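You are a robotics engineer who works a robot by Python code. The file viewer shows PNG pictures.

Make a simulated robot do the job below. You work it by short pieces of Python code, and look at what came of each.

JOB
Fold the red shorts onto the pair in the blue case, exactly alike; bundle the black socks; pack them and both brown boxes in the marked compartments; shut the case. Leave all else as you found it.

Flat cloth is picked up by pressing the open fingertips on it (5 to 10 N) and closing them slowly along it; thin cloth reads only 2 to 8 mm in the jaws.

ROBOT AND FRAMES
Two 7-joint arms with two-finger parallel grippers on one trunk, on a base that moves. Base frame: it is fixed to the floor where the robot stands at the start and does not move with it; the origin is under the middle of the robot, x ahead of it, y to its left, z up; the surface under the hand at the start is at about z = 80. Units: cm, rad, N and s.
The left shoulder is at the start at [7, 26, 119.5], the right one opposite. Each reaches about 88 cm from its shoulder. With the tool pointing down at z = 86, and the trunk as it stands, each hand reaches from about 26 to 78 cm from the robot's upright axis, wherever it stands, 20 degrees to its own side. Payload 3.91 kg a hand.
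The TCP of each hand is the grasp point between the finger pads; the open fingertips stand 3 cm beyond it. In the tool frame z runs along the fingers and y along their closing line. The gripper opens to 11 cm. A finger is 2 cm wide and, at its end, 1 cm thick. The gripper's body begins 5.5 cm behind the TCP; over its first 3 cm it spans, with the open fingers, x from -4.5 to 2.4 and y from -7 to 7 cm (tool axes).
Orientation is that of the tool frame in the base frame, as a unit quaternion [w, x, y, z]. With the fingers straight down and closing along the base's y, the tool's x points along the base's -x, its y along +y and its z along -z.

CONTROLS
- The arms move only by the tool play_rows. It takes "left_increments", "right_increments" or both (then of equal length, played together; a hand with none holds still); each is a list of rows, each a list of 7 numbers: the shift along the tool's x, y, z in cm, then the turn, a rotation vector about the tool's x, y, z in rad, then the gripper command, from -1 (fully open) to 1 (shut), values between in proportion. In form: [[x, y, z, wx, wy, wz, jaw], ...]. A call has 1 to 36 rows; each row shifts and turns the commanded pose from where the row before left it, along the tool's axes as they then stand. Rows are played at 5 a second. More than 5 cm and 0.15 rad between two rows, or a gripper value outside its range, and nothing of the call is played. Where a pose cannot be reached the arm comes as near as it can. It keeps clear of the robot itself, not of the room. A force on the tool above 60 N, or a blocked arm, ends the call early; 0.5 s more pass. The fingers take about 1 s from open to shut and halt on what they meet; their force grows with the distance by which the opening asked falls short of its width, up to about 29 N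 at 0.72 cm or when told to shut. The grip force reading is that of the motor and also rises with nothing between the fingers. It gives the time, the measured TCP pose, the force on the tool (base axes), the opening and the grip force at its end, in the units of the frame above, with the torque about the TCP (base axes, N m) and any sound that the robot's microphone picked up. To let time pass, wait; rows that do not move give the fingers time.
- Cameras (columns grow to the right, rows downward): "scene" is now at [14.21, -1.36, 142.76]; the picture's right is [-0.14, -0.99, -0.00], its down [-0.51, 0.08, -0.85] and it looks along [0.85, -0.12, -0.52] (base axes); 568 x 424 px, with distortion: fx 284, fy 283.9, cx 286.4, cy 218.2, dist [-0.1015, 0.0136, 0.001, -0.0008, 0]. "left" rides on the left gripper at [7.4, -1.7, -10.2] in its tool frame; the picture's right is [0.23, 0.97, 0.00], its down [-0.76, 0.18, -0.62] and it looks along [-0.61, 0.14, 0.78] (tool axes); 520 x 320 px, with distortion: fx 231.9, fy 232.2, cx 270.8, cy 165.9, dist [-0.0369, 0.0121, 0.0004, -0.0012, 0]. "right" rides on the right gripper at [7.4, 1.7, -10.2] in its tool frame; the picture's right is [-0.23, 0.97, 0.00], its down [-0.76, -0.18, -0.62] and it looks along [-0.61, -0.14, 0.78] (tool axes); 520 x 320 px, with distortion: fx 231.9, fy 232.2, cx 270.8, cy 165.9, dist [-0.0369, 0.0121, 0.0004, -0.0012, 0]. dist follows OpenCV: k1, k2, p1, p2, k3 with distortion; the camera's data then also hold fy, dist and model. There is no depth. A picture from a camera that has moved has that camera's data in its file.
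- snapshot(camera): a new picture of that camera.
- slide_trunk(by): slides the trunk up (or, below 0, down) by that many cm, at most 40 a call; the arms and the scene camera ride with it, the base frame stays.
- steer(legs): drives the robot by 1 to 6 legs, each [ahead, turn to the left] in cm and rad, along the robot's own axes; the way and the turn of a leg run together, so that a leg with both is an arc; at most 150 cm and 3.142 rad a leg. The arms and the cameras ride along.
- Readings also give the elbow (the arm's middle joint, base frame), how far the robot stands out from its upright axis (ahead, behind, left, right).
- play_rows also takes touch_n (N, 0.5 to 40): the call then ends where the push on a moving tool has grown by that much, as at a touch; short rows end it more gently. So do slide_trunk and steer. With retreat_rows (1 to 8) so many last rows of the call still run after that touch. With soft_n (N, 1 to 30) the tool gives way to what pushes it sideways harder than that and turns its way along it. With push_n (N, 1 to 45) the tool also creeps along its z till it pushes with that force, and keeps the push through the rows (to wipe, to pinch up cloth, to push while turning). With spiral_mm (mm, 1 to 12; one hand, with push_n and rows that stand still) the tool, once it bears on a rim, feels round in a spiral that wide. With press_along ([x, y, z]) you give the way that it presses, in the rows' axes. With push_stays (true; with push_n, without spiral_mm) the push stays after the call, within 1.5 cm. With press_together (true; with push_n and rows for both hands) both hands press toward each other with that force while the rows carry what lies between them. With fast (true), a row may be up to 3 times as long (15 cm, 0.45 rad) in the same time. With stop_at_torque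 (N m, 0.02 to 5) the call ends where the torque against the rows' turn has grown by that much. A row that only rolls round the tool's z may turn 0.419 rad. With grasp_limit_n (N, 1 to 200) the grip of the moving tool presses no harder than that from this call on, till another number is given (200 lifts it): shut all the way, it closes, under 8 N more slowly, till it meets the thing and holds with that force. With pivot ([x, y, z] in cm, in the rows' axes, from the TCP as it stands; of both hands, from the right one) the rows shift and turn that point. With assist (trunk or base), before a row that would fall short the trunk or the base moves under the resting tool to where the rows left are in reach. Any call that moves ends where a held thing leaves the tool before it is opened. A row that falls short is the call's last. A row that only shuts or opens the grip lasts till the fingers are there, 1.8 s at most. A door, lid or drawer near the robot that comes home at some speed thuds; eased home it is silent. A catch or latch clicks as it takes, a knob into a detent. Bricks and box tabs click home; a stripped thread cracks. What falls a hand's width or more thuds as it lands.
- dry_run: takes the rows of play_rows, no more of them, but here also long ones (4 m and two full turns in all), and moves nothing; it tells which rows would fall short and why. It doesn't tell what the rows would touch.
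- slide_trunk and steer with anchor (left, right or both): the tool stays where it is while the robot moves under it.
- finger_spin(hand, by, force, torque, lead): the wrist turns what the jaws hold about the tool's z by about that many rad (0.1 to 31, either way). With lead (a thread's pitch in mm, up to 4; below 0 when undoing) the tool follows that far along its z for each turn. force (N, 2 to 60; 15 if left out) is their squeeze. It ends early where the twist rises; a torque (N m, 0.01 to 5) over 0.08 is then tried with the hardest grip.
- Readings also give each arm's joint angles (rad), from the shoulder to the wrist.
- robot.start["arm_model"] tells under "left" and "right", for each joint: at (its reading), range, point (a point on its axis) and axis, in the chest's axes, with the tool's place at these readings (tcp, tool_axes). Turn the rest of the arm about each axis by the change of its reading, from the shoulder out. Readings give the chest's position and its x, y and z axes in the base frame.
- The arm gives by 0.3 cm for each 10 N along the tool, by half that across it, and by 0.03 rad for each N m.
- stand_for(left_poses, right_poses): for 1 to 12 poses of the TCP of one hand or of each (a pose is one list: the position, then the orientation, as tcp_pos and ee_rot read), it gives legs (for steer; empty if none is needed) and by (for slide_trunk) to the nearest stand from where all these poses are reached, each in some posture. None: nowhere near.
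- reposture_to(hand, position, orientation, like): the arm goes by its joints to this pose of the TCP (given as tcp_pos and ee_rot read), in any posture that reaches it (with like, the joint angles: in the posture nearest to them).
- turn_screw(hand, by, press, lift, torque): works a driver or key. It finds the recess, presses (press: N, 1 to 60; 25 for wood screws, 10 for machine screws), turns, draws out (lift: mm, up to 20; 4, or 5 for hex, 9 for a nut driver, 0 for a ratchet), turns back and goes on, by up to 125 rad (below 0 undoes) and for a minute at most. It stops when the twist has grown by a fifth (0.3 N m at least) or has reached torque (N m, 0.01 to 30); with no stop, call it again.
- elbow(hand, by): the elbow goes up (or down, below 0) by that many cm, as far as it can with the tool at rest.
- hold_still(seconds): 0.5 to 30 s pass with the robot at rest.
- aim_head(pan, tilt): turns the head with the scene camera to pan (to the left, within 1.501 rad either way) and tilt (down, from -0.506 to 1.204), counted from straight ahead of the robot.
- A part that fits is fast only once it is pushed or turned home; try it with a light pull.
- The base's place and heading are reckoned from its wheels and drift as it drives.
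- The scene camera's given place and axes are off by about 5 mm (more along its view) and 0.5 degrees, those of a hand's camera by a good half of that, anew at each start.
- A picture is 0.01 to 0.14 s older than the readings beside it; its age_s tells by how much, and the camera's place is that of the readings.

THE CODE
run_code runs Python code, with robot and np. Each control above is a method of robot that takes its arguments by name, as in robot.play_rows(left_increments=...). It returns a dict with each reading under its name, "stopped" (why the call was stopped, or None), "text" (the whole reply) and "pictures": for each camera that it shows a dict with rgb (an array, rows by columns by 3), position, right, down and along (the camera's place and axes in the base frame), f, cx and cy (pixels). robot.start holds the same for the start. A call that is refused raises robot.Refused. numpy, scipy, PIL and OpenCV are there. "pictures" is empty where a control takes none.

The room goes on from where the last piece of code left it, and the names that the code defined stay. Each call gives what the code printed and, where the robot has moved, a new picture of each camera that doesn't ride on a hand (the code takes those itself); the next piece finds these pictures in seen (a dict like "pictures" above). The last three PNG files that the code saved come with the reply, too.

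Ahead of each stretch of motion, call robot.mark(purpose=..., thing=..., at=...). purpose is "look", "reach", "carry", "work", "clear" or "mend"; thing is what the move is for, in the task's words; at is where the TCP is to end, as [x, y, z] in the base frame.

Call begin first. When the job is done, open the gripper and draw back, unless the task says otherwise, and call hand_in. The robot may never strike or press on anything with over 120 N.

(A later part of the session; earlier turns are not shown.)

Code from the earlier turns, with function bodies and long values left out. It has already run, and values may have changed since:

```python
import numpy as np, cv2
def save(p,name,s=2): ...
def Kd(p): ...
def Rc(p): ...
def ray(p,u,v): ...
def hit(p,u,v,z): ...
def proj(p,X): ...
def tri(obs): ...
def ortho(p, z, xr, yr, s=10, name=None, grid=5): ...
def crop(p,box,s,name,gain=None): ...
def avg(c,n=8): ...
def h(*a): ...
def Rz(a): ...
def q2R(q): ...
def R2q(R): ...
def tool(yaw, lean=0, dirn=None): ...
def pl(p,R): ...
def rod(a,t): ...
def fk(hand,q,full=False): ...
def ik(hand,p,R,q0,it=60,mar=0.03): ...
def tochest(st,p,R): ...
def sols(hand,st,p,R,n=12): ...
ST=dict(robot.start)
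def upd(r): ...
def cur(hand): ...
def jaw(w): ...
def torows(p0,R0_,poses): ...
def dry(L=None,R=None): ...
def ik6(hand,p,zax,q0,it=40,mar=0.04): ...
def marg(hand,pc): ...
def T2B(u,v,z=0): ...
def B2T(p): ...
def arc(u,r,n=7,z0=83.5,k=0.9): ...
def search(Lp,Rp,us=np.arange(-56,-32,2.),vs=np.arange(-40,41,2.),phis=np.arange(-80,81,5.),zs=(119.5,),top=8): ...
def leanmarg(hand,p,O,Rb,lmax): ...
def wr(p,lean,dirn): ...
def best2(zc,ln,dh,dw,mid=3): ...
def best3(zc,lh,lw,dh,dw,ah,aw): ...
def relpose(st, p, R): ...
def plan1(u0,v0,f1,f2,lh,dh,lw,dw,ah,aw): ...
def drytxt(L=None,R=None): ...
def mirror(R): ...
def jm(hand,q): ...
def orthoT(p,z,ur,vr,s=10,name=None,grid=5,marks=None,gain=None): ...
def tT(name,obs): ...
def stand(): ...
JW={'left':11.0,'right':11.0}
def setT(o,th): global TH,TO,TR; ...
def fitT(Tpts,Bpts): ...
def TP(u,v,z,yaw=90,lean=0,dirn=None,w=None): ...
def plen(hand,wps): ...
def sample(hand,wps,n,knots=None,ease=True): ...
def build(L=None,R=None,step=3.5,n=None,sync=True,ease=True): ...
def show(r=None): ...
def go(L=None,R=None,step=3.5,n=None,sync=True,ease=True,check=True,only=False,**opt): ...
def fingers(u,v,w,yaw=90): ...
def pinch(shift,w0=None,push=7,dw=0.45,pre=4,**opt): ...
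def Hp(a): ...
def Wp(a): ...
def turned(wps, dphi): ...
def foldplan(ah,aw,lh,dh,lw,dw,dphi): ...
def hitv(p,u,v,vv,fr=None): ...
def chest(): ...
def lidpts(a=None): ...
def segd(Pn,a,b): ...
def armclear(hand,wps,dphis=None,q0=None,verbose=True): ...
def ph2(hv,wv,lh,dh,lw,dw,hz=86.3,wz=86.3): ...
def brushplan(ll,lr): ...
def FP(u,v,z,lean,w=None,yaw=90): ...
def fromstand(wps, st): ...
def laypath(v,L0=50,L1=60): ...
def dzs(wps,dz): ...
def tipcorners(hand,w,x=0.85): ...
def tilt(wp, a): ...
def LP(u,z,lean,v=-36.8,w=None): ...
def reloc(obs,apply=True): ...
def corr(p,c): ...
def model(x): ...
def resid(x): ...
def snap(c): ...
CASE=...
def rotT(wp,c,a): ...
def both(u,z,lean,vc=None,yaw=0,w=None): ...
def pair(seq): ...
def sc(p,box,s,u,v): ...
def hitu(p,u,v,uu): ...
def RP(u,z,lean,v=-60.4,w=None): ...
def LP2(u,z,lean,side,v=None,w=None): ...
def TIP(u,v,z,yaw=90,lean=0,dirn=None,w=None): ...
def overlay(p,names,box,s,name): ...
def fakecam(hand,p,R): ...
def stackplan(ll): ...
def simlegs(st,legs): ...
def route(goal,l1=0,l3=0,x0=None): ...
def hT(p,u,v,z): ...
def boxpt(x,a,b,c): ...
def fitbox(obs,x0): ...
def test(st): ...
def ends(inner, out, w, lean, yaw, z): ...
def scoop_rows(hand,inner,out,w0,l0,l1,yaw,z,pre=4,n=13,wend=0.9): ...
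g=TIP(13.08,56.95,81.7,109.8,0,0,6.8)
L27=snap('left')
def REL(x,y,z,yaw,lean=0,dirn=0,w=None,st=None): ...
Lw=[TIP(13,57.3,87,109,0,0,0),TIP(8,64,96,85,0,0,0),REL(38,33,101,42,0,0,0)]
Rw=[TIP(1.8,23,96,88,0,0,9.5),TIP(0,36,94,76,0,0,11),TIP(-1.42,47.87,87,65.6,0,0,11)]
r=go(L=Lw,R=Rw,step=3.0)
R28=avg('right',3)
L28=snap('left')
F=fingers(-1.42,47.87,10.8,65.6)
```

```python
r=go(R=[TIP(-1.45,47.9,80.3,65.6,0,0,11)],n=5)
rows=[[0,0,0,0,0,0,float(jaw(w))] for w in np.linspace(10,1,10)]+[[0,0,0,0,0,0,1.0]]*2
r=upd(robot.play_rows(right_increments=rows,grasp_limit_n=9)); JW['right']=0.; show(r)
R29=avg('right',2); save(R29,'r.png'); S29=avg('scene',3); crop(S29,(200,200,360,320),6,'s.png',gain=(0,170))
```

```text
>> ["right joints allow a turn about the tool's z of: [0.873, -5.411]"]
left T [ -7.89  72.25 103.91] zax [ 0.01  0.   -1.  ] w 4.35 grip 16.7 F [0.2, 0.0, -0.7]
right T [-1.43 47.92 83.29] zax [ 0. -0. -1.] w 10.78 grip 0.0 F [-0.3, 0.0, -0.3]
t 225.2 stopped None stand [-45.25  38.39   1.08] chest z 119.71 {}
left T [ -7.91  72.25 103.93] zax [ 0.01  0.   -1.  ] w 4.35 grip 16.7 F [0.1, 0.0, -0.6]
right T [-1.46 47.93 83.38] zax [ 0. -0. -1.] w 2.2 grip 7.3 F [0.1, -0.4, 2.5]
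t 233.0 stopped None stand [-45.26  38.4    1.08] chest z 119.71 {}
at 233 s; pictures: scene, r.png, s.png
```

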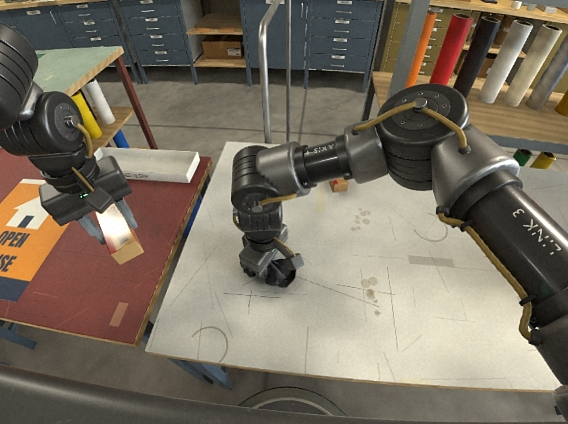

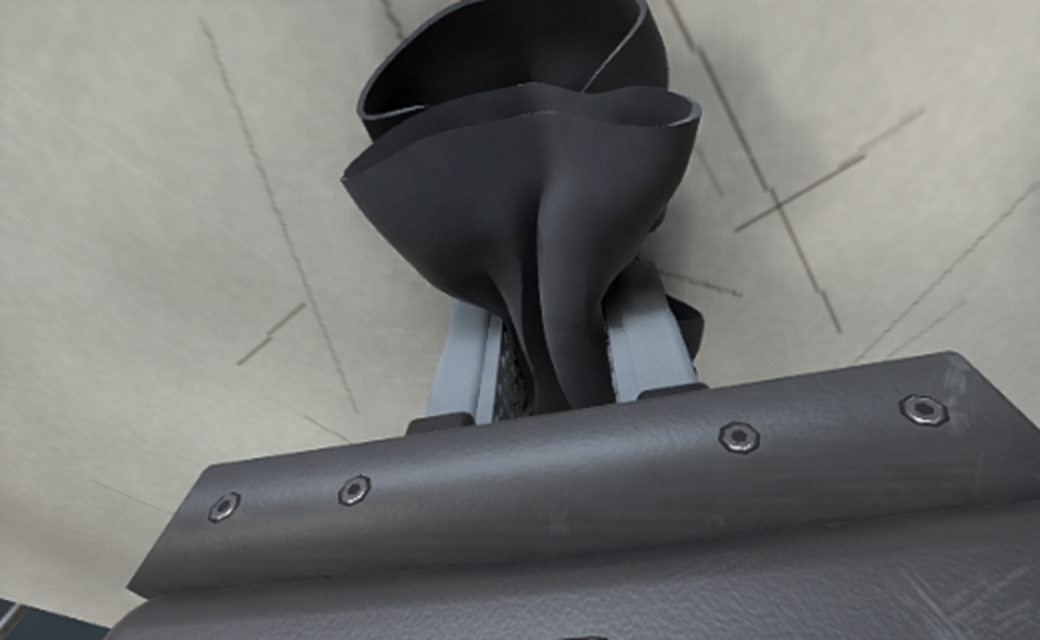

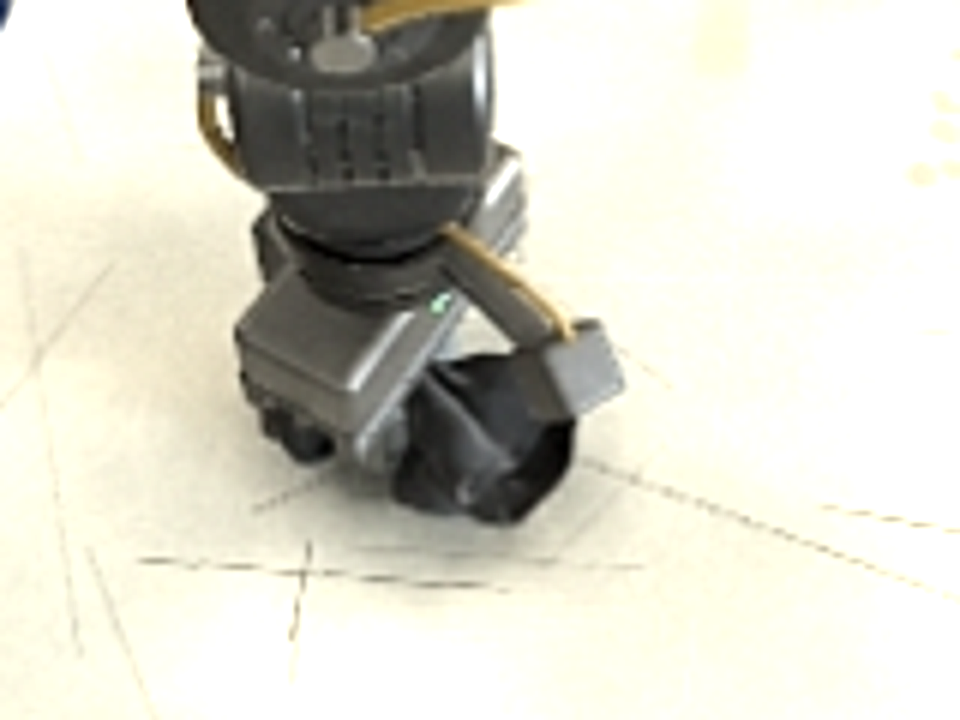

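```python
robot.mark(purpose='carry',thing='black socks',at=[float(x) for x in TIP(-7.5,-76,81,30)[0]])
r=go(R=[TIP(-1.5,47.5,86,66,0,0,0),TIP(-2.5,38,97,72,0,0,0),REL(42,-12,101,80,0,0,0)],step=2.8)
R30=avg('right',2); save(R30,'r.png'); S30=avg('scene',3); crop(S30,(240,170,440,320),5,'s.png',gain=(0,200))
```

```text
>> ["right joints allow a turn about the tool's z of: [0.873, -5.061]"]
left T [ -7.86  72.27 103.9 ] zax [ 0.01  0.   -1.  ] w 4.35 grip 17.2 F [0.1, 0.0, -0.6]
right T [ -3.17  27.13 103.87] zax [ 0.    0.01 -1.  ] w 1.95 grip 7.2 F [0.1, 0.2, -0.6]
t 236.1 stopped None stand [-45.26  38.4    1.08] chest z 119.61 {}
at 236 s; pictures: scene, r.png, s.png
```

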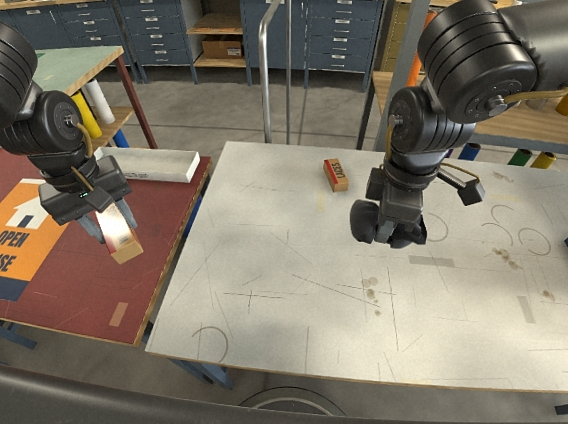

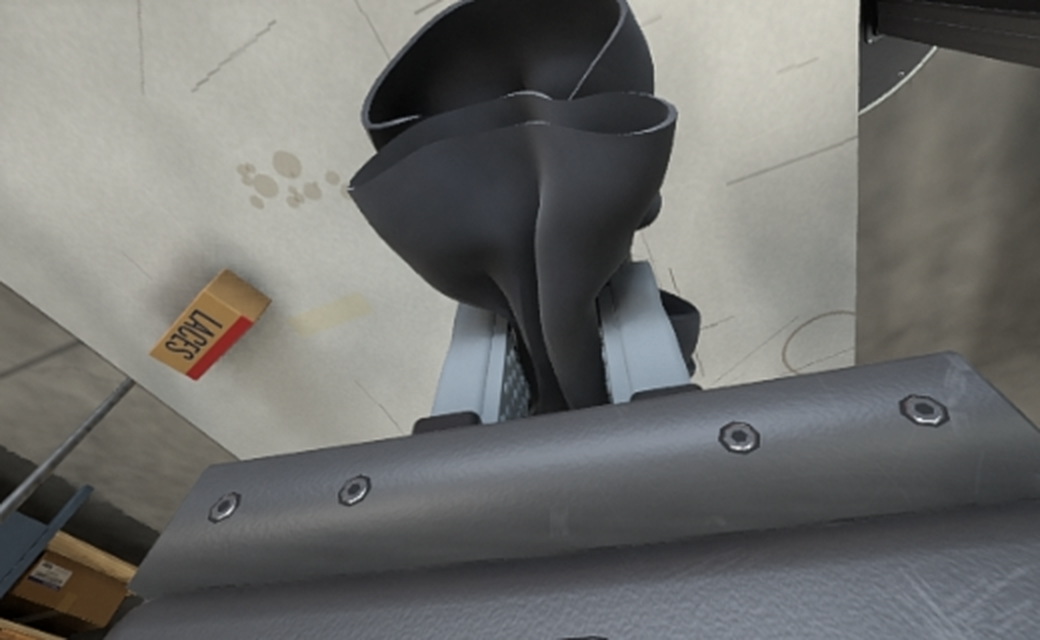

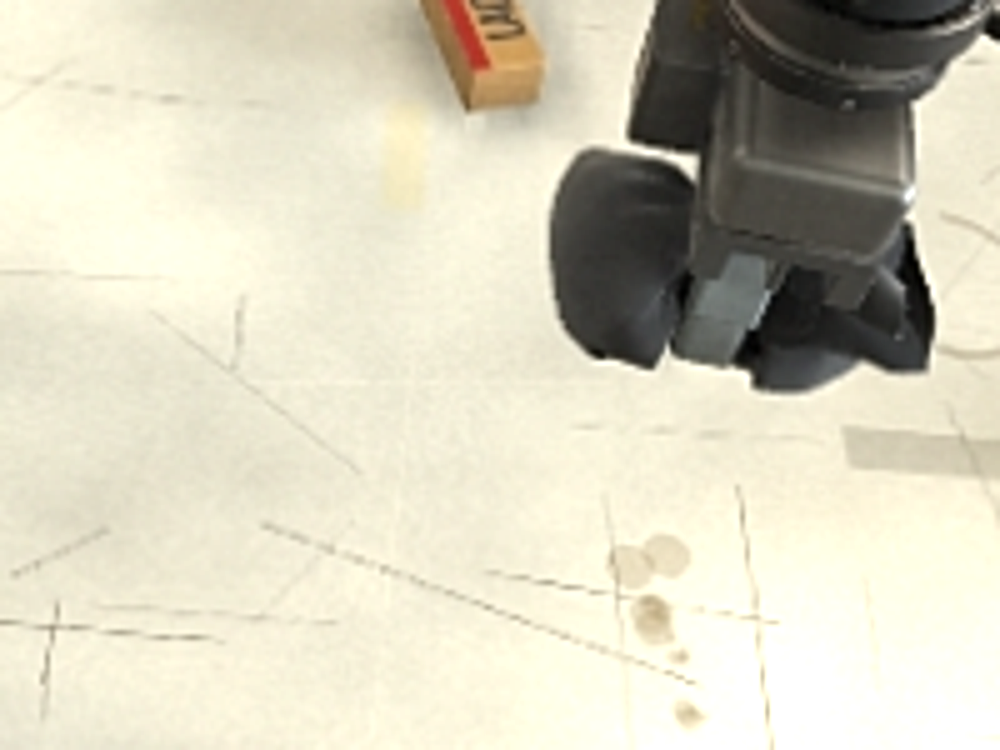

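```python
print({k:(v if not isinstance(v,(list,np.ndarray)) else np.round(v,1)) for k,v in ST.items() if 'stands' in k or 'head' in k or 'elbow' in k})
def armpts(hand):
    c,Rc_=chest(); q=np.array(ST[hand+'_joint angles']); pp,RR,P_,A_=fk(hand,q,True)
    return np.array([B2T(c+Rc_@x) for x in list(P_[[1,3,4,5]])+[pp-8*RR[:,2],pp+RR@[7.4,0,-10.2],pp+3*RR[:,2]]])
def driveclear(legs):
    s0=stand(); tr=simlegs(s0,legs); LP=lidpts(); out={}
    for hand in('left','right'):
        J0=armpts(hand); best=[]
        for s in tr[::max(1,len(tr)//60)].tolist()+[tr[-1].tolist()]:
            J=(J0-np.r_[s0[:2],0])@Rz(np.radians(s[2]-s0[2])).T+np.r_[s[:2],0]
            best.append(min([segd(LP,J[k],J[k+1]) for k in range(4)]+[np.linalg.norm(LP-J[5],axis=1).min()]))
        out[hand]=(round(min(best),1),np.round(J,0).tolist())
    return out
goal=np.array([-45,-45,-33.])
for l1,l3 in((0,0),(-6,8),(-8,12)):
    legs=route(goal,l1,l3); print(driveclear(legs))
```

```text
{'left_elbow': array([ 19.7, 122.5, 136.5]), 'right_elbow': array([ 46.7,  36.7, 136.7]), 'robot x, y, heading': array([ 1.9, 65.2,  0.2]), 'stands out': array([48., 28., 61., 42.]), 'head pan, tilt': array([0.1, 0.9])}
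[[0.0, -1.5865], [83.4, 0.0], [0.0, 0.9917]] max u -45.0 left foot 37.8 right foot 42.8
{'left': (np.float64(33.3), [[-38.0, -19.0, 120.0], [-17.0, 8.0, 137.0], [-9.0, -13.0, 130.0], [-7.0, -12.0, 123.0], [-7.0, -12.0, 112.0], [-12.0, -17.0, 114.0], [-7.0, -12.0, 101.0]]), 'right': (np.float64(23.8), [[-38.0, -71.0, 120.0], [-6.0, -81.0, 137.0], [-6.0, -58.0, 130.0], [-3.0, -58.0, 123.0], [-3.0, -58.0, 112.0], [-5.0, -65.0, 114.0], [-3.0, -57.0, 101.0]])}
[[-6.0, -1.5842], [80.43, 0.0], [8.0, 0.9893]] max u -45.0 left foot 37.8 right foot 42.8
{'left': (np.float64(34.1), [[-38.0, -19.0, 120.0], [-17.0, 8.0, 137.0], [-9.0, -13.0, 130.0], [-7.0, -12.0, 123.0], [-7.0, -12.0, 112.0], [-12.0, -17.0, 114.0], [-7.0, -12.0, 101.0]]), 'right': (np.float64(23.8), [[-38.0, -71.0, 120.0], [-6.0, -81.0, 137.0], [-6.0, -58.0, 130.0], [-3.0, -58.0, 123.0], [-3.0, -58.0, 112.0], [-5.0, -65.0, 114.0], [-3.0, -57.0, 101.0]])}
[[-8.0, -1.5909], [78.31, 0.0], [12.0, 0.9961]] max u -45.0 left foot 37.8 right foot 42.8
{'left': (np.float64(34.1), [[-38.0, -19.0, 120.0], [-17.0, 8.0, 137.0], [-9.0, -13.0, 130.0], [-7.0, -12.0, 123.0], [-7.0, -12.0, 112.0], [-12.0, -17.0, 114.0], [-7.0, -12.0, 101.0]]), 'right': (np.float64(23.8), [[-38.0, -71.0, 120.0], [-6.0, -81.0, 137.0], [-6.0, -58.0, 130.0], [-3.0, -58.0, 123.0], [-3.0, -58.0, 112.0], [-5.0, -65.0, 114.0], [-3.0, -57.0, 101.0]])}
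at 236 s; pictures: none, as the robot has not moved
```

```python
def driveclear(legs):
    s0=stand(); tr=simlegs(s0,legs); LP=lidpts(); out={}
    for hand in('left','right'):
        J0=armpts(hand); best=[]
        for s in tr:
            J=(J0-np.r_[s0[:2],0])@Rz(s[2]-np.radians(s0[2])).T+np.r_[s[:2],0]
            best.append(min([segd(LP,J[k],J[k+1]) for k in range(4)]+[np.linalg.norm(LP-J[5],axis=1).min()]))
        out[hand]=(round(float(min(best)),1),int(np.argmin(best)),np.round(J,0).tolist())
    return out
for l1,l3 in((0,0),(-6,8)):
    legs=route(goal,l1,l3); print(driveclear(legs))
print(CASE)
```

```text
[[0.0, -1.5865], [83.4, 0.0], [0.0, 0.9917]] max u -45.0 left foot 37.8 right foot 42.8
{'left': (15.5, 57, [[-25.0, -27.0, 120.0], [7.0, -15.0, 137.0], [3.0, -37.0, 130.0], [5.0, -38.0, 123.0], [5.0, -38.0, 112.0], [-2.0, -39.0, 114.0], [5.0, -38.0, 101.0]]), 'right': (36.4, 60, [[-53.0, -70.0, 120.0], [-31.0, -96.0, 137.0], [-19.0, -77.0, 130.0], [-17.0, -78.0, 123.0], [-17.0, -78.0, 112.0], [-22.0, -83.0, 114.0], [-16.0, -78.0, 101.0]])}
[[-6.0, -1.5842], [80.43, 0.0], [8.0, 0.9893]] max u -45.0 left foot 37.8 right foot 42.8
{'left': (16.0, 60, [[-25.0, -27.0, 120.0], [7.0, -15.0, 137.0], [3.0, -37.0, 130.0], [5.0, -38.0, 123.0], [5.0, -38.0, 112.0], [-2.0, -39.0, 114.0], [5.0, -38.0, 101.0]]), 'right': (36.4, 60, [[-53.0, -70.0, 120.0], [-31.0, -96.0, 137.0], [-19.0, -77.0, 130.0], [-17.0, -78.0, 123.0], [-17.0, -78.0, 112.0], [-22.0, -83.0, 114.0], [-16.0, -78.0, 101.0]])}
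{'FLb': (-16.9, -33.05, 80.05), 'FLt': (-16.9, -33.05, 89.85), 'FRt': (-16.9, -84.49, 89.85), 'BRt': (15.700000000000003, -84.49, 89.85), 'BLt': (15.700000000000003, -33.05, 89.85), 'FRb': (-16.9, -84.49, 80.05), 'dB': (15.399999999999999, -67.55, 84.55), 'd2R': (1.5, -84.19, 84.55), 'd2L': (1.5, -67.55, 84.55), 'dF': (-16.599999999999998, -67.55, 84.55), 'tFR': (np.float64(-22.49059584439074), np.float64(-84.34094351333796), np.float64(80.05))}
at 236 s; pictures: none, as the robot has not moved
```

```python
legs=route(goal,-6,8)
r=upd(robot.steer(legs=legs)); show(r)
S31=avg('scene',8); save(S31,'s.png'); overlay(S31,list(CASE),(60,60,460,360),3,'ov.png')
```

```text
[[-6.0, -1.5842], [80.43, 0.0], [8.0, 0.9893]] max u -45.0 left foot 37.8 right foot 42.8
left T [  2.76 -36.11 103.95] zax [ 0. -0. -1.] w 4.35 grip 16.2 F [0.0, -0.1, -0.6]
right T [-18.39 -76.3  103.86] zax [ 0.  0. -1.] w 1.62 grip 7.7 F [0.1, 0.0, -0.4]
t 265.4 stopped None stand [-46.96 -43.23 -32.49] chest z 119.61 {}
at 265 s; pictures: scene, s.png, ov.png
```

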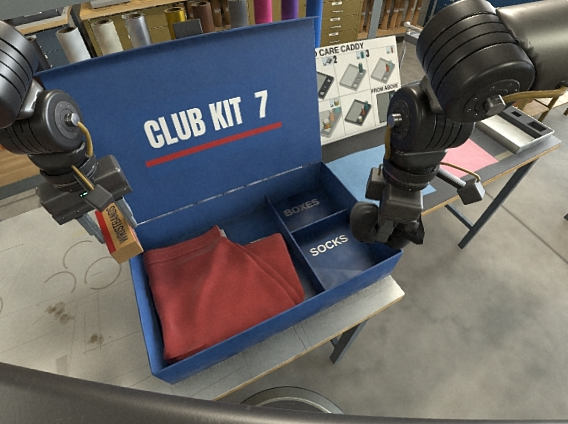

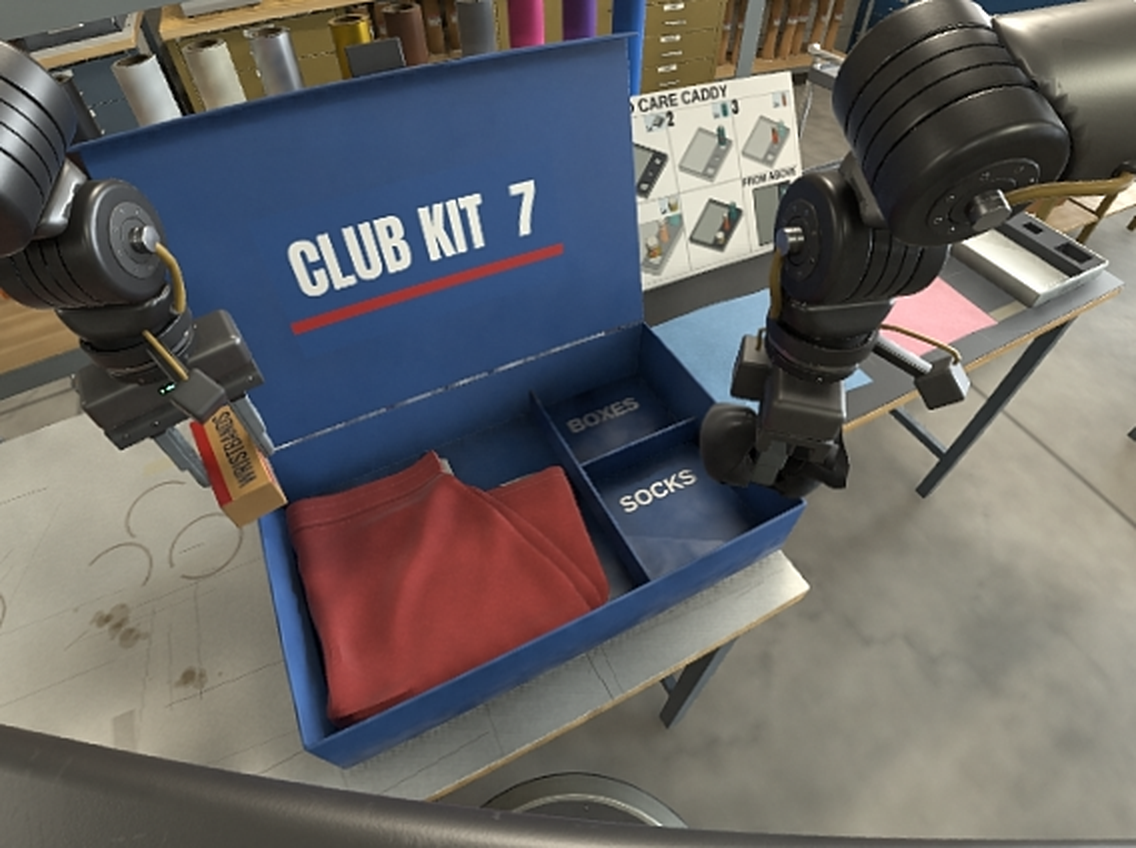

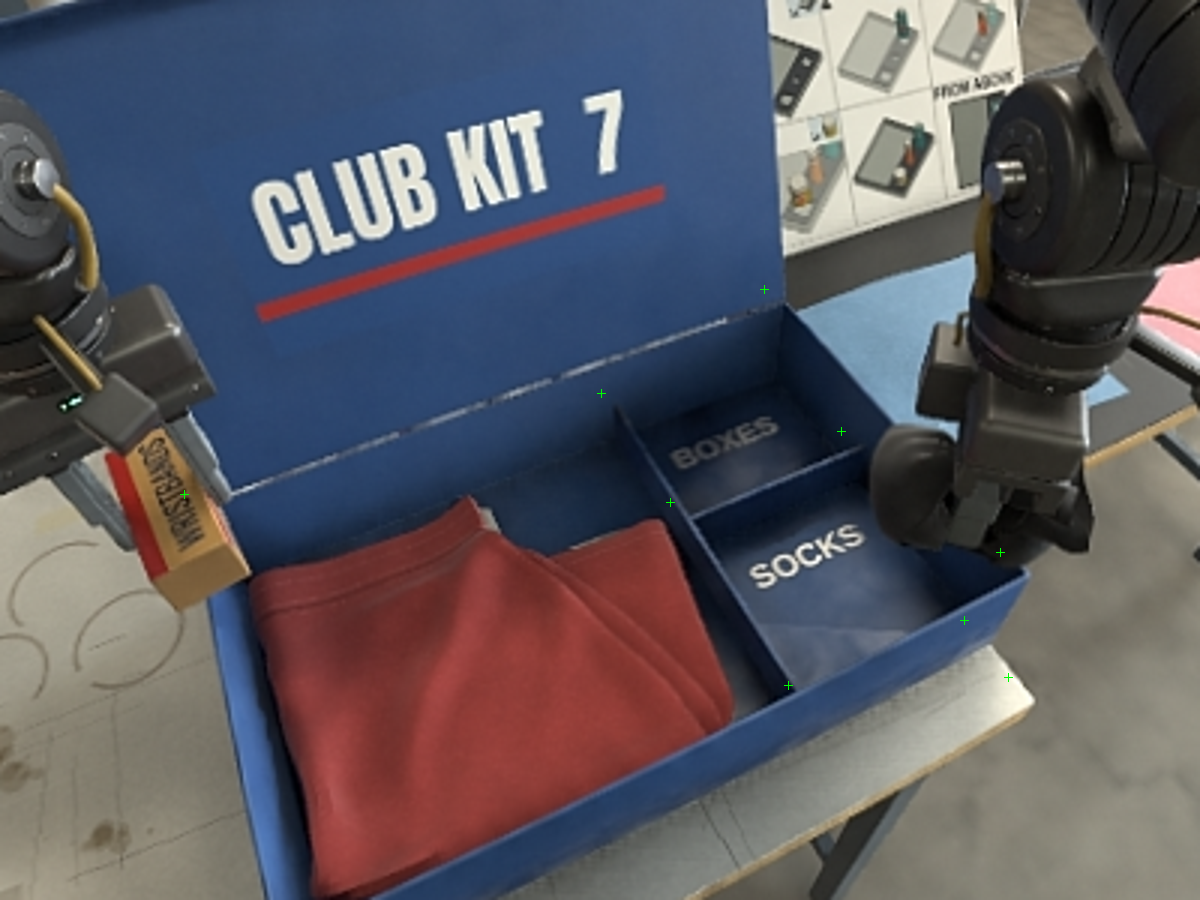

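```python
bx=(60,60,460,360)
obs=[sc(S31,bx,3,786,303)+(CASE['BRt'],),sc(S31,bx,3,1028,572)+(CASE['FRt'],),sc(S31,bx,3,992,645)+(CASE['FRb'],),sc(S31,bx,3,1035,701)+(CASE['tFR'],),sc(S31,bx,3,617,406)+(CASE['dB'],),sc(S31,bx,3,692,517)+(CASE['d2L'],),sc(S31,bx,3,864,446)+(CASE['d2R'],),
 (S31,304/2-.25,751/2-.25,CASE['FLt']),(S31,343/2-.25,768/2-.25,CASE['FLb'])]
reloc(obs); print(stand())
overlay(S31,list(CASE),(100,130,440,400),3.5,'ov.png')
R31=avg('right',2); L31=avg('left',2); overlay(R31,list(CASE),(0,0,520,320),2,'r.png'); overlay(L31,list(CASE),(0,0,520,320),2,'l.png')
```

```text
reloc [50.39 32.98  8.02] was [52.31 33.78] 8.37 res [-0.5   0.02 -0.14  1.62 -1.3  -0.63 -0.69  0.45  0.34  0.58 -0.66  1.32
 -0.49  0.91  1.24 -1.11  1.45 -0.31]
[-44.67 -43.   -32.14]
at 265 s; pictures: ov.png, r.png, l.png
```

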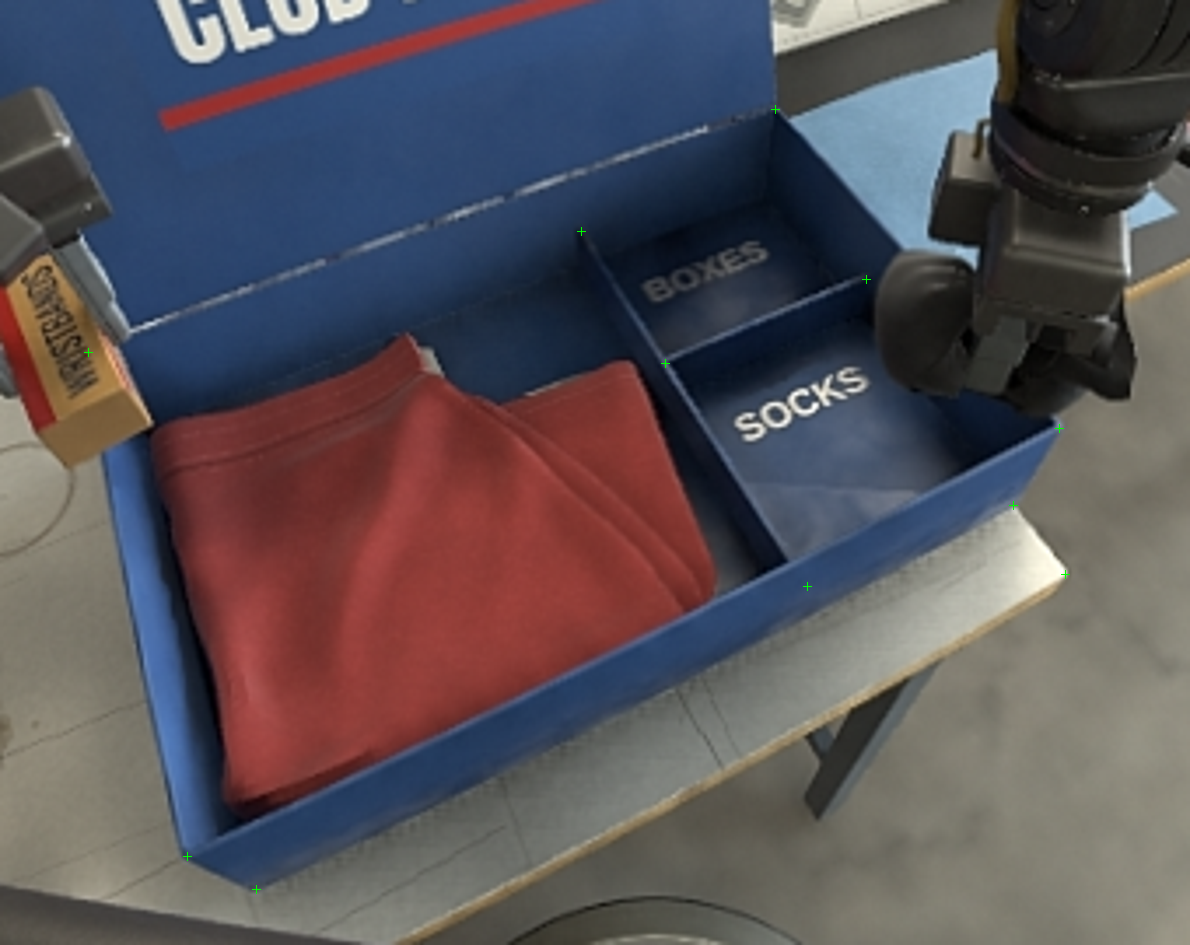

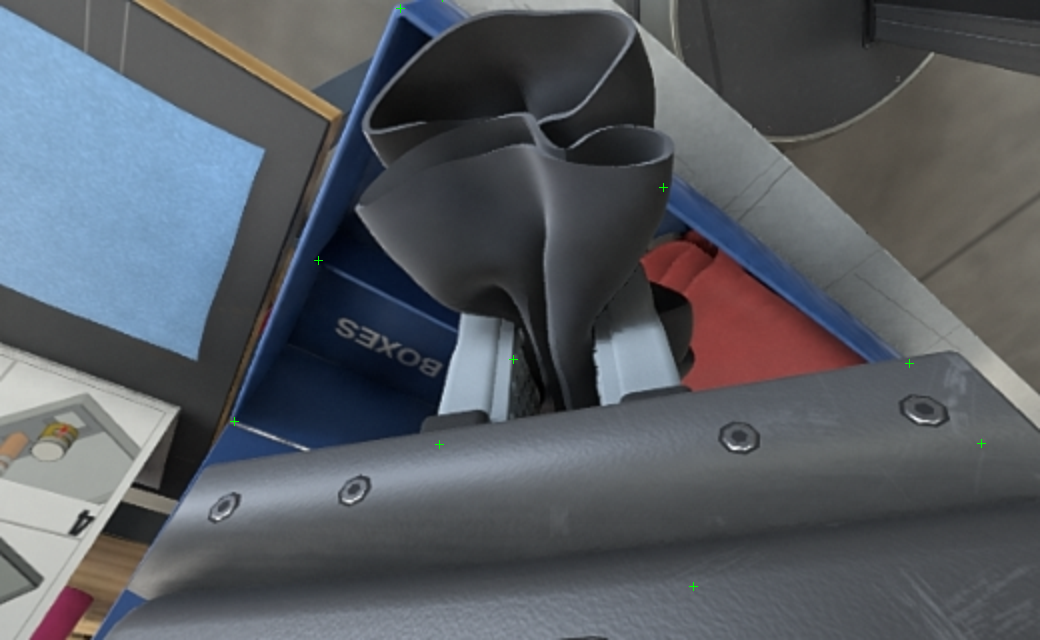

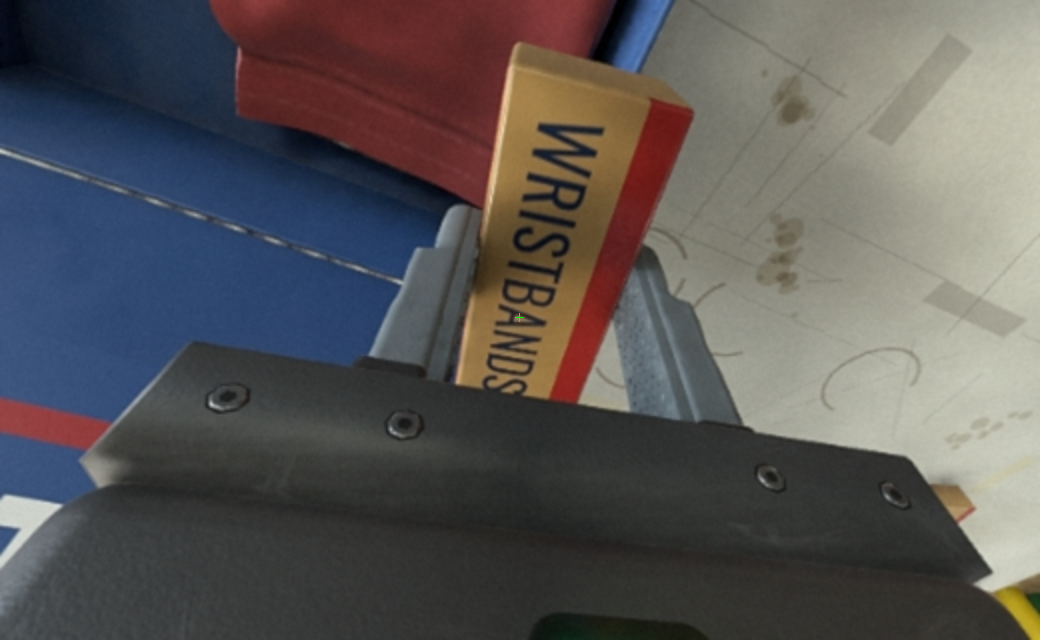

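```python
Rw=[TIP(-9.5,-75.8,97,18,0,0,0),TIP(-6.8,-75.8,90,3,0,0,0),TIP(-6.7,-75.8,83.5,2,0,0,0)]
print(armclear('right',Rw,verbose=False))
go(R=Rw,step=2.5,only=True)
robot.mark(purpose='carry',thing='black socks',at=[float(x) for x in TIP(-6.7,-75.8,80.8,2)[0]])
r=go(R=Rw,step=2.5)
r=go(R=[TIP(-6.7,-75.8,80.8,2,0,0,0)],n=4,touch_n=4)
R32=avg('right',2); S32=avg('scene',3); save(R32,'r.png'); crop(S32,(240,140,440,320),5,'s.png',gain=(0,200))
```

```text
[44.5  27.9  25.09 21.88 29.56]
12 rows: every row is in reach
>> ["right joints allow a turn about the tool's z of: [0.524, -5.76]"]
left T [  5.01 -35.62 103.96] zax [ 0.  0. -1.] w 4.35 grip 17.1 F [0.2, -0.2, -0.4]
right T [ -6.67 -75.83  86.44] zax [ 0. -0. -1.] w 1.6 grip 7.4 F [0.0, 0.1, -0.6]
t 268.2 stopped None stand [-44.67 -43.   -32.14] chest z 119.58 {}
>> ["right joints allow a turn about the tool's z of: [0.524, -5.585]", "stopped in row 4 (right hand): the force on the tool changed by as much as was asked; the commanded pose now lies on the row's line, as far along as the tool got"]
left T [  4.99 -35.6  104.  ] zax [ 0.  0. -1.] w 4.35 grip 16.0 F [0.1, 0.1, -0.5]
right T [ -6.68 -75.78  84.35] zax [-0.  0. -1.] w 1.6 grip 6.8 F [0.1, -0.5, 1.0]
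t 270.5 stopped stopped in row 4 (right hand): the force on the tool changed by as much as was asked; the commanded pose now lies on the row's line, as far along as the tool got stand [-44.67 -43.   -32.14] chest z 119.91 {}
at 270 s; pictures: scene, r.png, s.png
```

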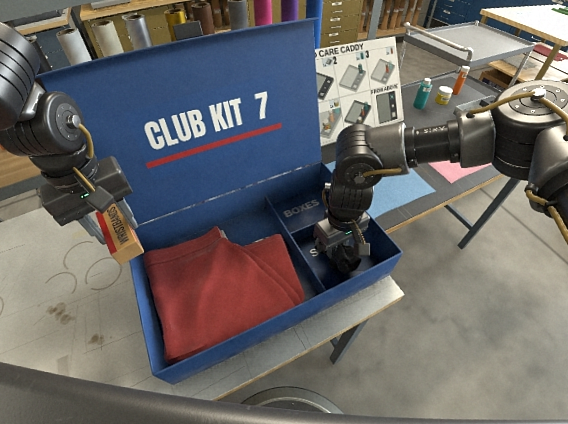

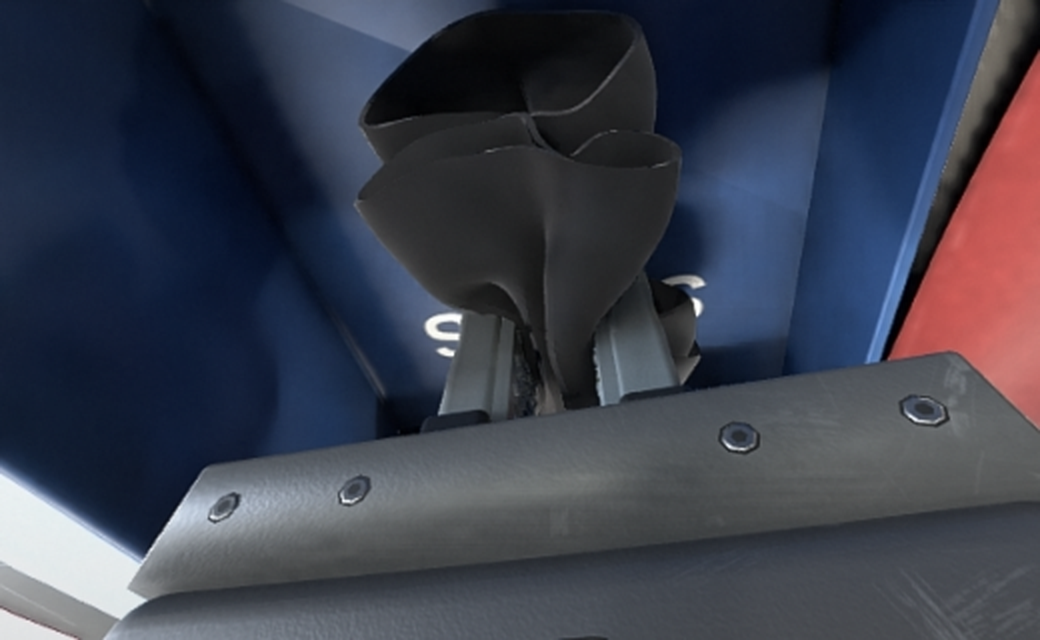

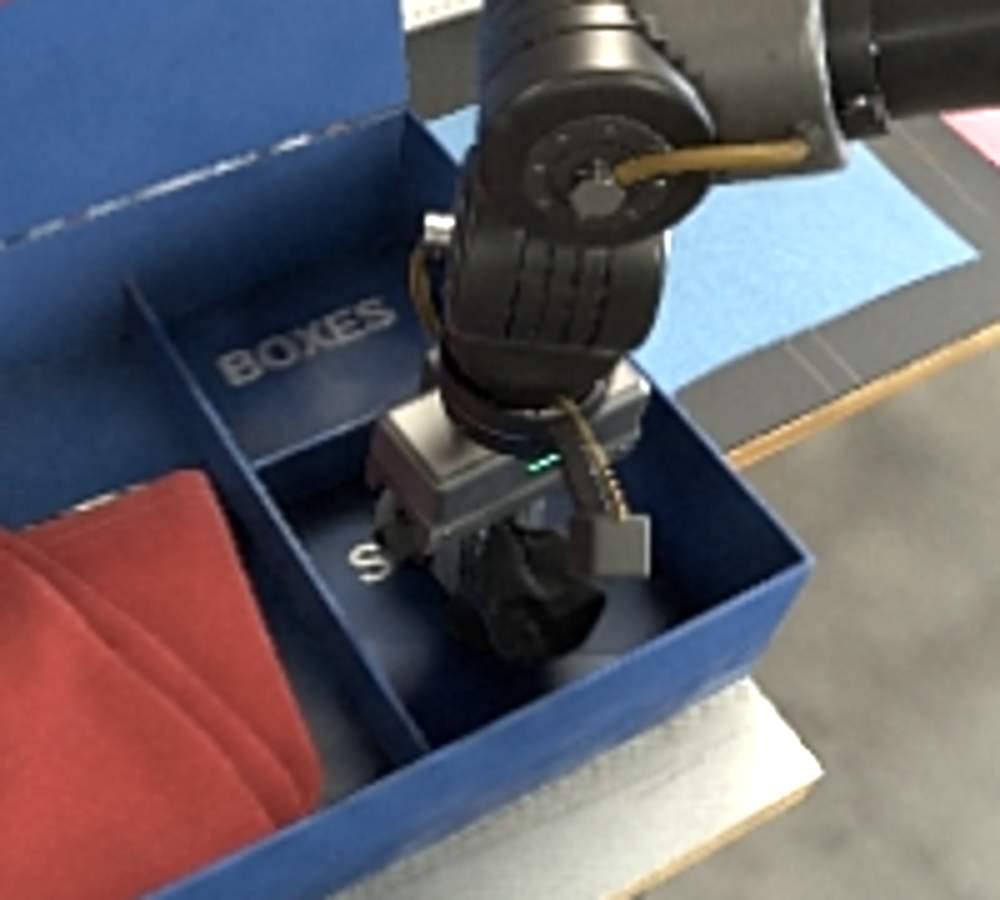

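```python
robot.mark(purpose='clear',thing='black socks',at=[float(x) for x in REL(38,-26,101,70)[0]])
r=go(R=[TIP(-6.7,-75.8,81.6,2,0,0,7)],n=6,ease=False)
R33=snap('right'); save(R33,'r1.png')
r=go(R=[TIP(-6.7,-75.8,87,2,0,0,7.4),TIP(-7.5,-76.2,94,3,0,0,7.4)],step=2.2)
R34=avg('right',3); S34=avg('scene',4); save(R34,'r.png'); crop(S34,(240,160,440,320),5,'s.png',gain=(0,160))
```

```text
>> ["right joints allow a turn about the tool's z of: [0.524, -5.585]"]
left T [  5.01 -35.59 103.99] zax [ 0.  0. -1.] w 4.35 grip 16.5 F [0.2, -0.1, -0.5]
right T [ -6.7  -75.78  84.54] zax [ 0. -0. -1.] w 7.03 grip 0.1 F [0.1, 0.0, -0.1]
t 271.9 stopped None stand [-44.67 -43.   -32.14] chest z 119.92 {}
>> ["right joints allow a turn about the tool's z of: [0.349, -5.76]"]
left T [  5.01 -35.61 103.99] zax [ 0.  0. -1.] w 4.35 grip 16.2 F [0.0, 0.0, -0.6]
right T [ -7.53 -76.22  96.94] zax [ 0.  0. -1.] w 7.42 grip 0.1 F [0.3, -0.1, -0.2]
t 274.1 stopped None stand [-44.67 -43.   -32.14] chest z 119.89 {}
at 274 s; pictures: scene, r1.png, r.png, s.png
```

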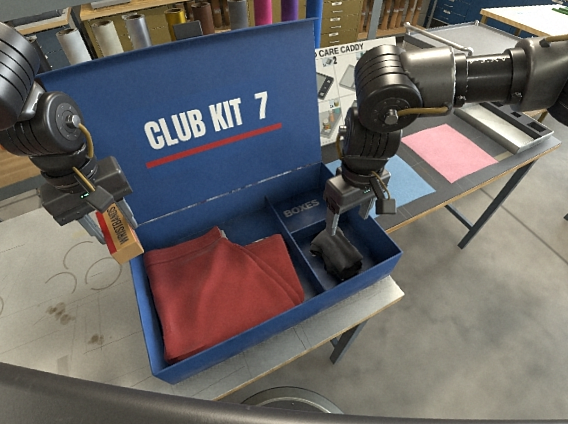

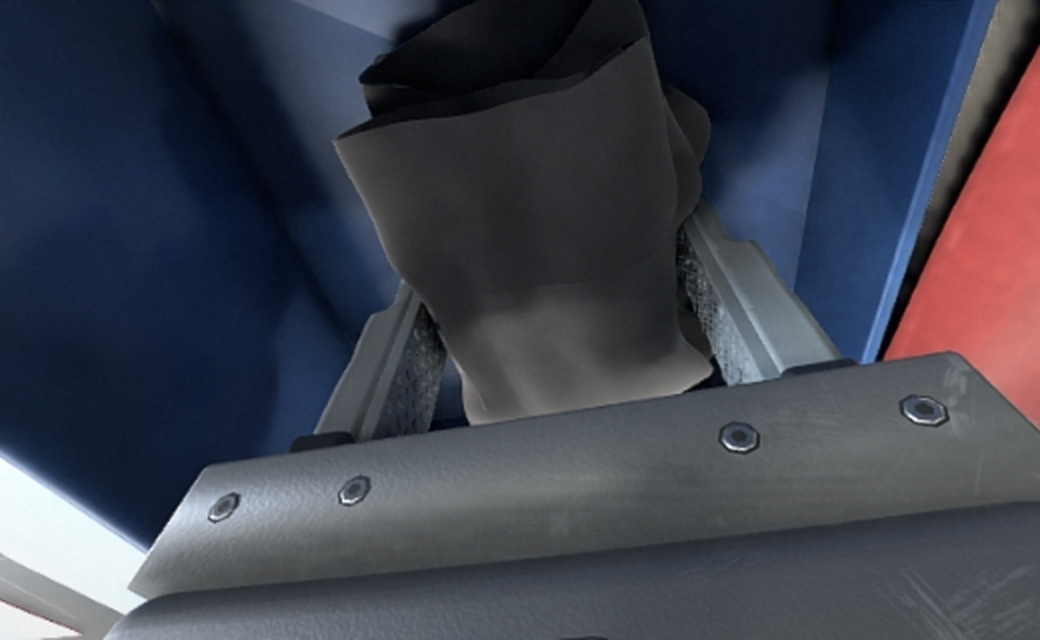

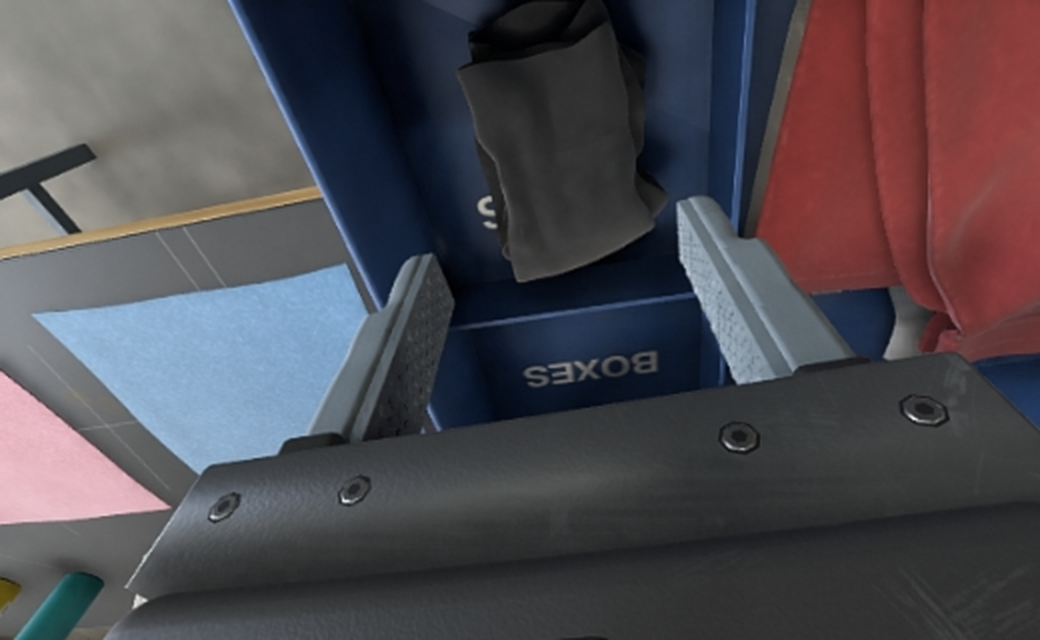

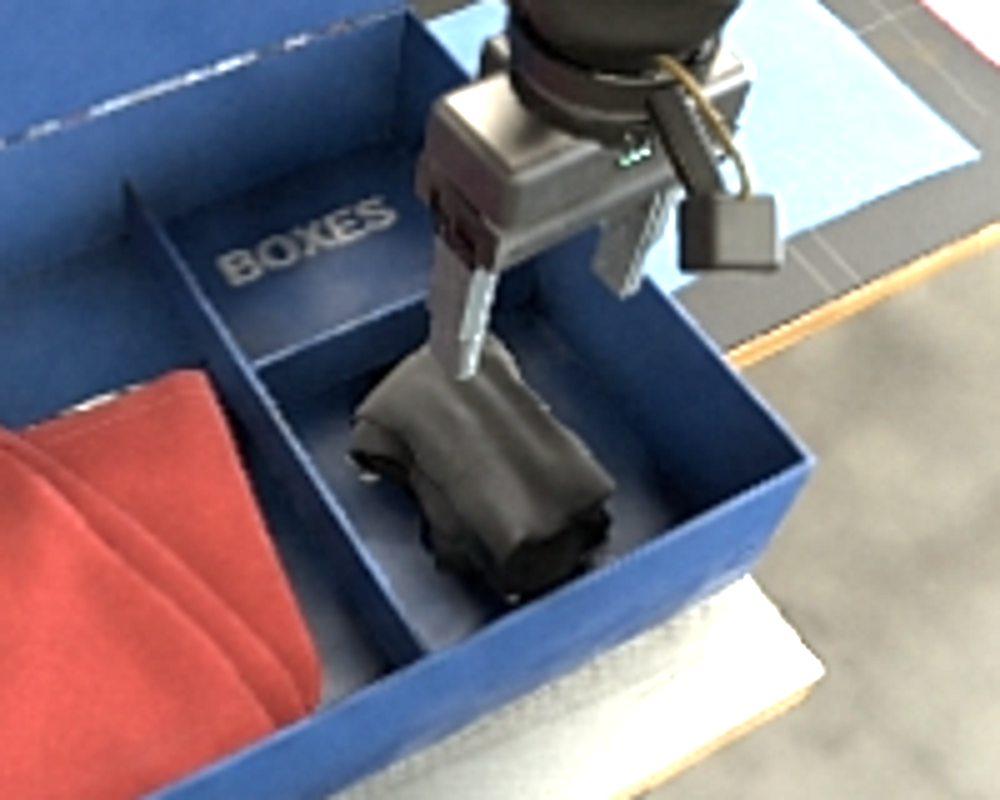

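```python
bx=(240,160,440,320)
tT('B of BOXES',h((R34,647,362),(R31,432,366))+[sc(S34,bx,5,232,269)])
tT('S of BOXES',h((R34,536,376),(R31,347,329))+[sc(S34,bx,5,379,214)])
tT('d2R',h((R34,447,329),(R31,321,262))+[sc(S31,(60,60,460,360),3,864,446)])
tT('FRt',h((R31,398,6))+[sc(S34,bx,5,814,460)])
tT('bundle top corner',h((R34,457,71))+[sc(S34,bx,5,613,487)])
overlay(R34,list(CASE),(100,0,450,260),3,'r.png')
# the box in the left hand
p,R_=cur('left')
for u,v in((514,45),(693,110)):
    d=hit(L31,u/2-.25,v/2-.25,p[2]-3+1.48); print('box top corner in tool',R_.T@(d-p))
Lw=[TIP(4,-52,100,6,0,0,0),TIP(7,-72,96,1,0,0,0),TIP(8.3,-78,91,0,0,0,0),TIP(8.3,-78.2,85.5,0,0,0,0)]
Rw=[TIP(-14,-82,99,12,0,0,6),TIP(-22,-88,101,25,0,0,5),REL(37,-30,101,65,0,0,5),REL(36.5,-30.5,101,66,0,0,5)]
print(armclear('left',Lw+[TIP(8.3,-78.2,82,0)],verbose=True))
go(L=Lw,R=Rw,step=3,only=True)
```

```text
B of BOXES [ 11.14 -71.51  79.6 ] [0.25, 0.7, 0.38]
S of BOXES [ 10.13 -80.23  80.78] [0.47, 0.16, 0.22]
d2R [  1.02 -83.82  85.4 ] [0.49, 0.73, 0.53]
FRt [-16.99 -84.46  90.36] [0.5, 0.17]
bundle top corner [-11.69 -79.49  84.24] [0.51, 0.16]
box top corner in tool [ 5.77 -2.14  1.5 ]
box top corner in tool [5.43 2.27 1.5 ]
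0.0 elbow [  8.   -29.78 138.16] wrist [  4. -52. 122.] dist [21.47 20.58 17.95 16.63 24.29]
0.0 elbow [  2.1  -48.54 132.31] wrist [  7. -72. 118.] dist [22.29 18.94 15.51 12.57 20.27]
0.0 elbow [ -2.73 -55.25 125.41] wrist [  8.3 -78.  113. ] dist [24.87 19.06 13.17  9.8  17.48]
0.0 elbow [ -3.12 -56.01 121.17] wrist [  8.3 -78.2 107.5] dist [25.08 17.96 11.47  8.09 15.79]
0.0 elbow [ -3.74 -56.41 118.23] wrist [  8.3 -78.2 104. ] dist [25.98 16.9  10.41  7.02 14.7 ]
[21.47 16.9  10.41  7.02 14.7 ]
17 rows: every row is in reach
at 274 s; pictures: scene, r.png
```

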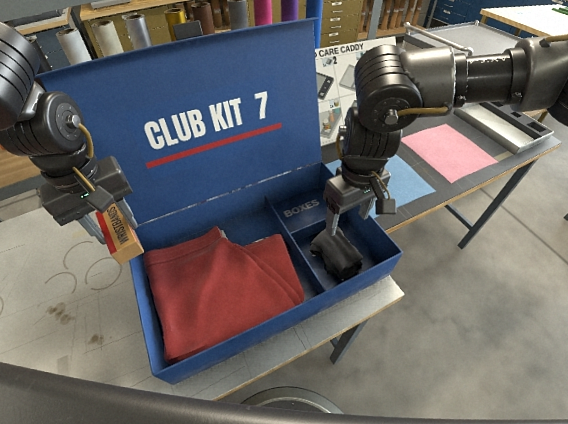

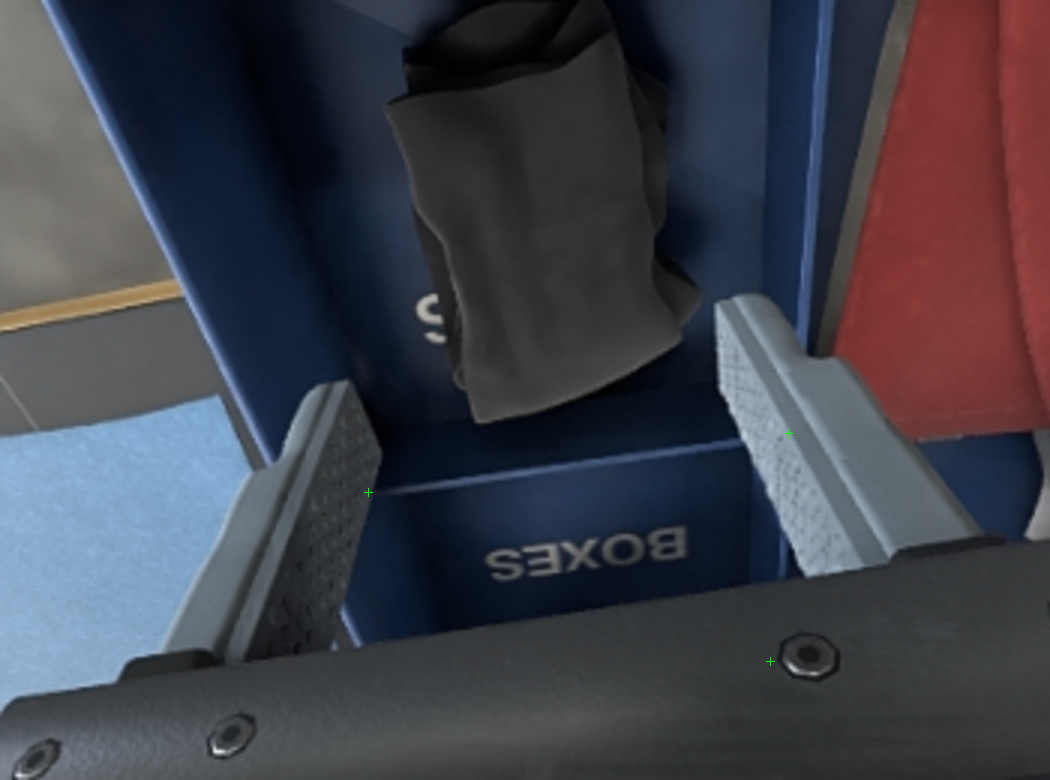

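```python
Lw=[TIP(4.5,-52,100,6,0,0,0),TIP(7,-71,96,1,0,0,0),TIP(8.5,-77.9,91,0,0,0,0),TIP(8.6,-78.2,87,0,0,0,0)]
robot.mark(purpose='carry',thing='brown box (WRISTBANDS)',at=[float(x) for x in TIP(8.6,-78.2,82,0)[0]])
r=go(L=Lw,R=Rw,step=3)
L35=avg('left',3); S35=avg('scene',3); overlay(L35,list(CASE),(0,0,520,320),2,'l.png'); crop(S35,(220,120,420,280),5,'s.png',gain=(0,200))
```

```text
>> ["left joints allow a turn about the tool's z of: [0.175, -6.283]", "right joints allow a turn about the tool's z of: [1.047, -4.887]"]
left T [  8.54 -78.25  89.99] zax [ 0.  0. -1.] w 4.35 grip 16.8 F [0.1, -0.1, -0.6]
right T [-30.01 -88.34 104.05] zax [ 0.  0. -1.] w 4.95 grip 0.1 F [0.1, 0.0, -0.1]
t 277.9 stopped None stand [-44.67 -43.   -32.14] chest z 119.9 {}
at 278 s; pictures: scene, l.png, s.png
```

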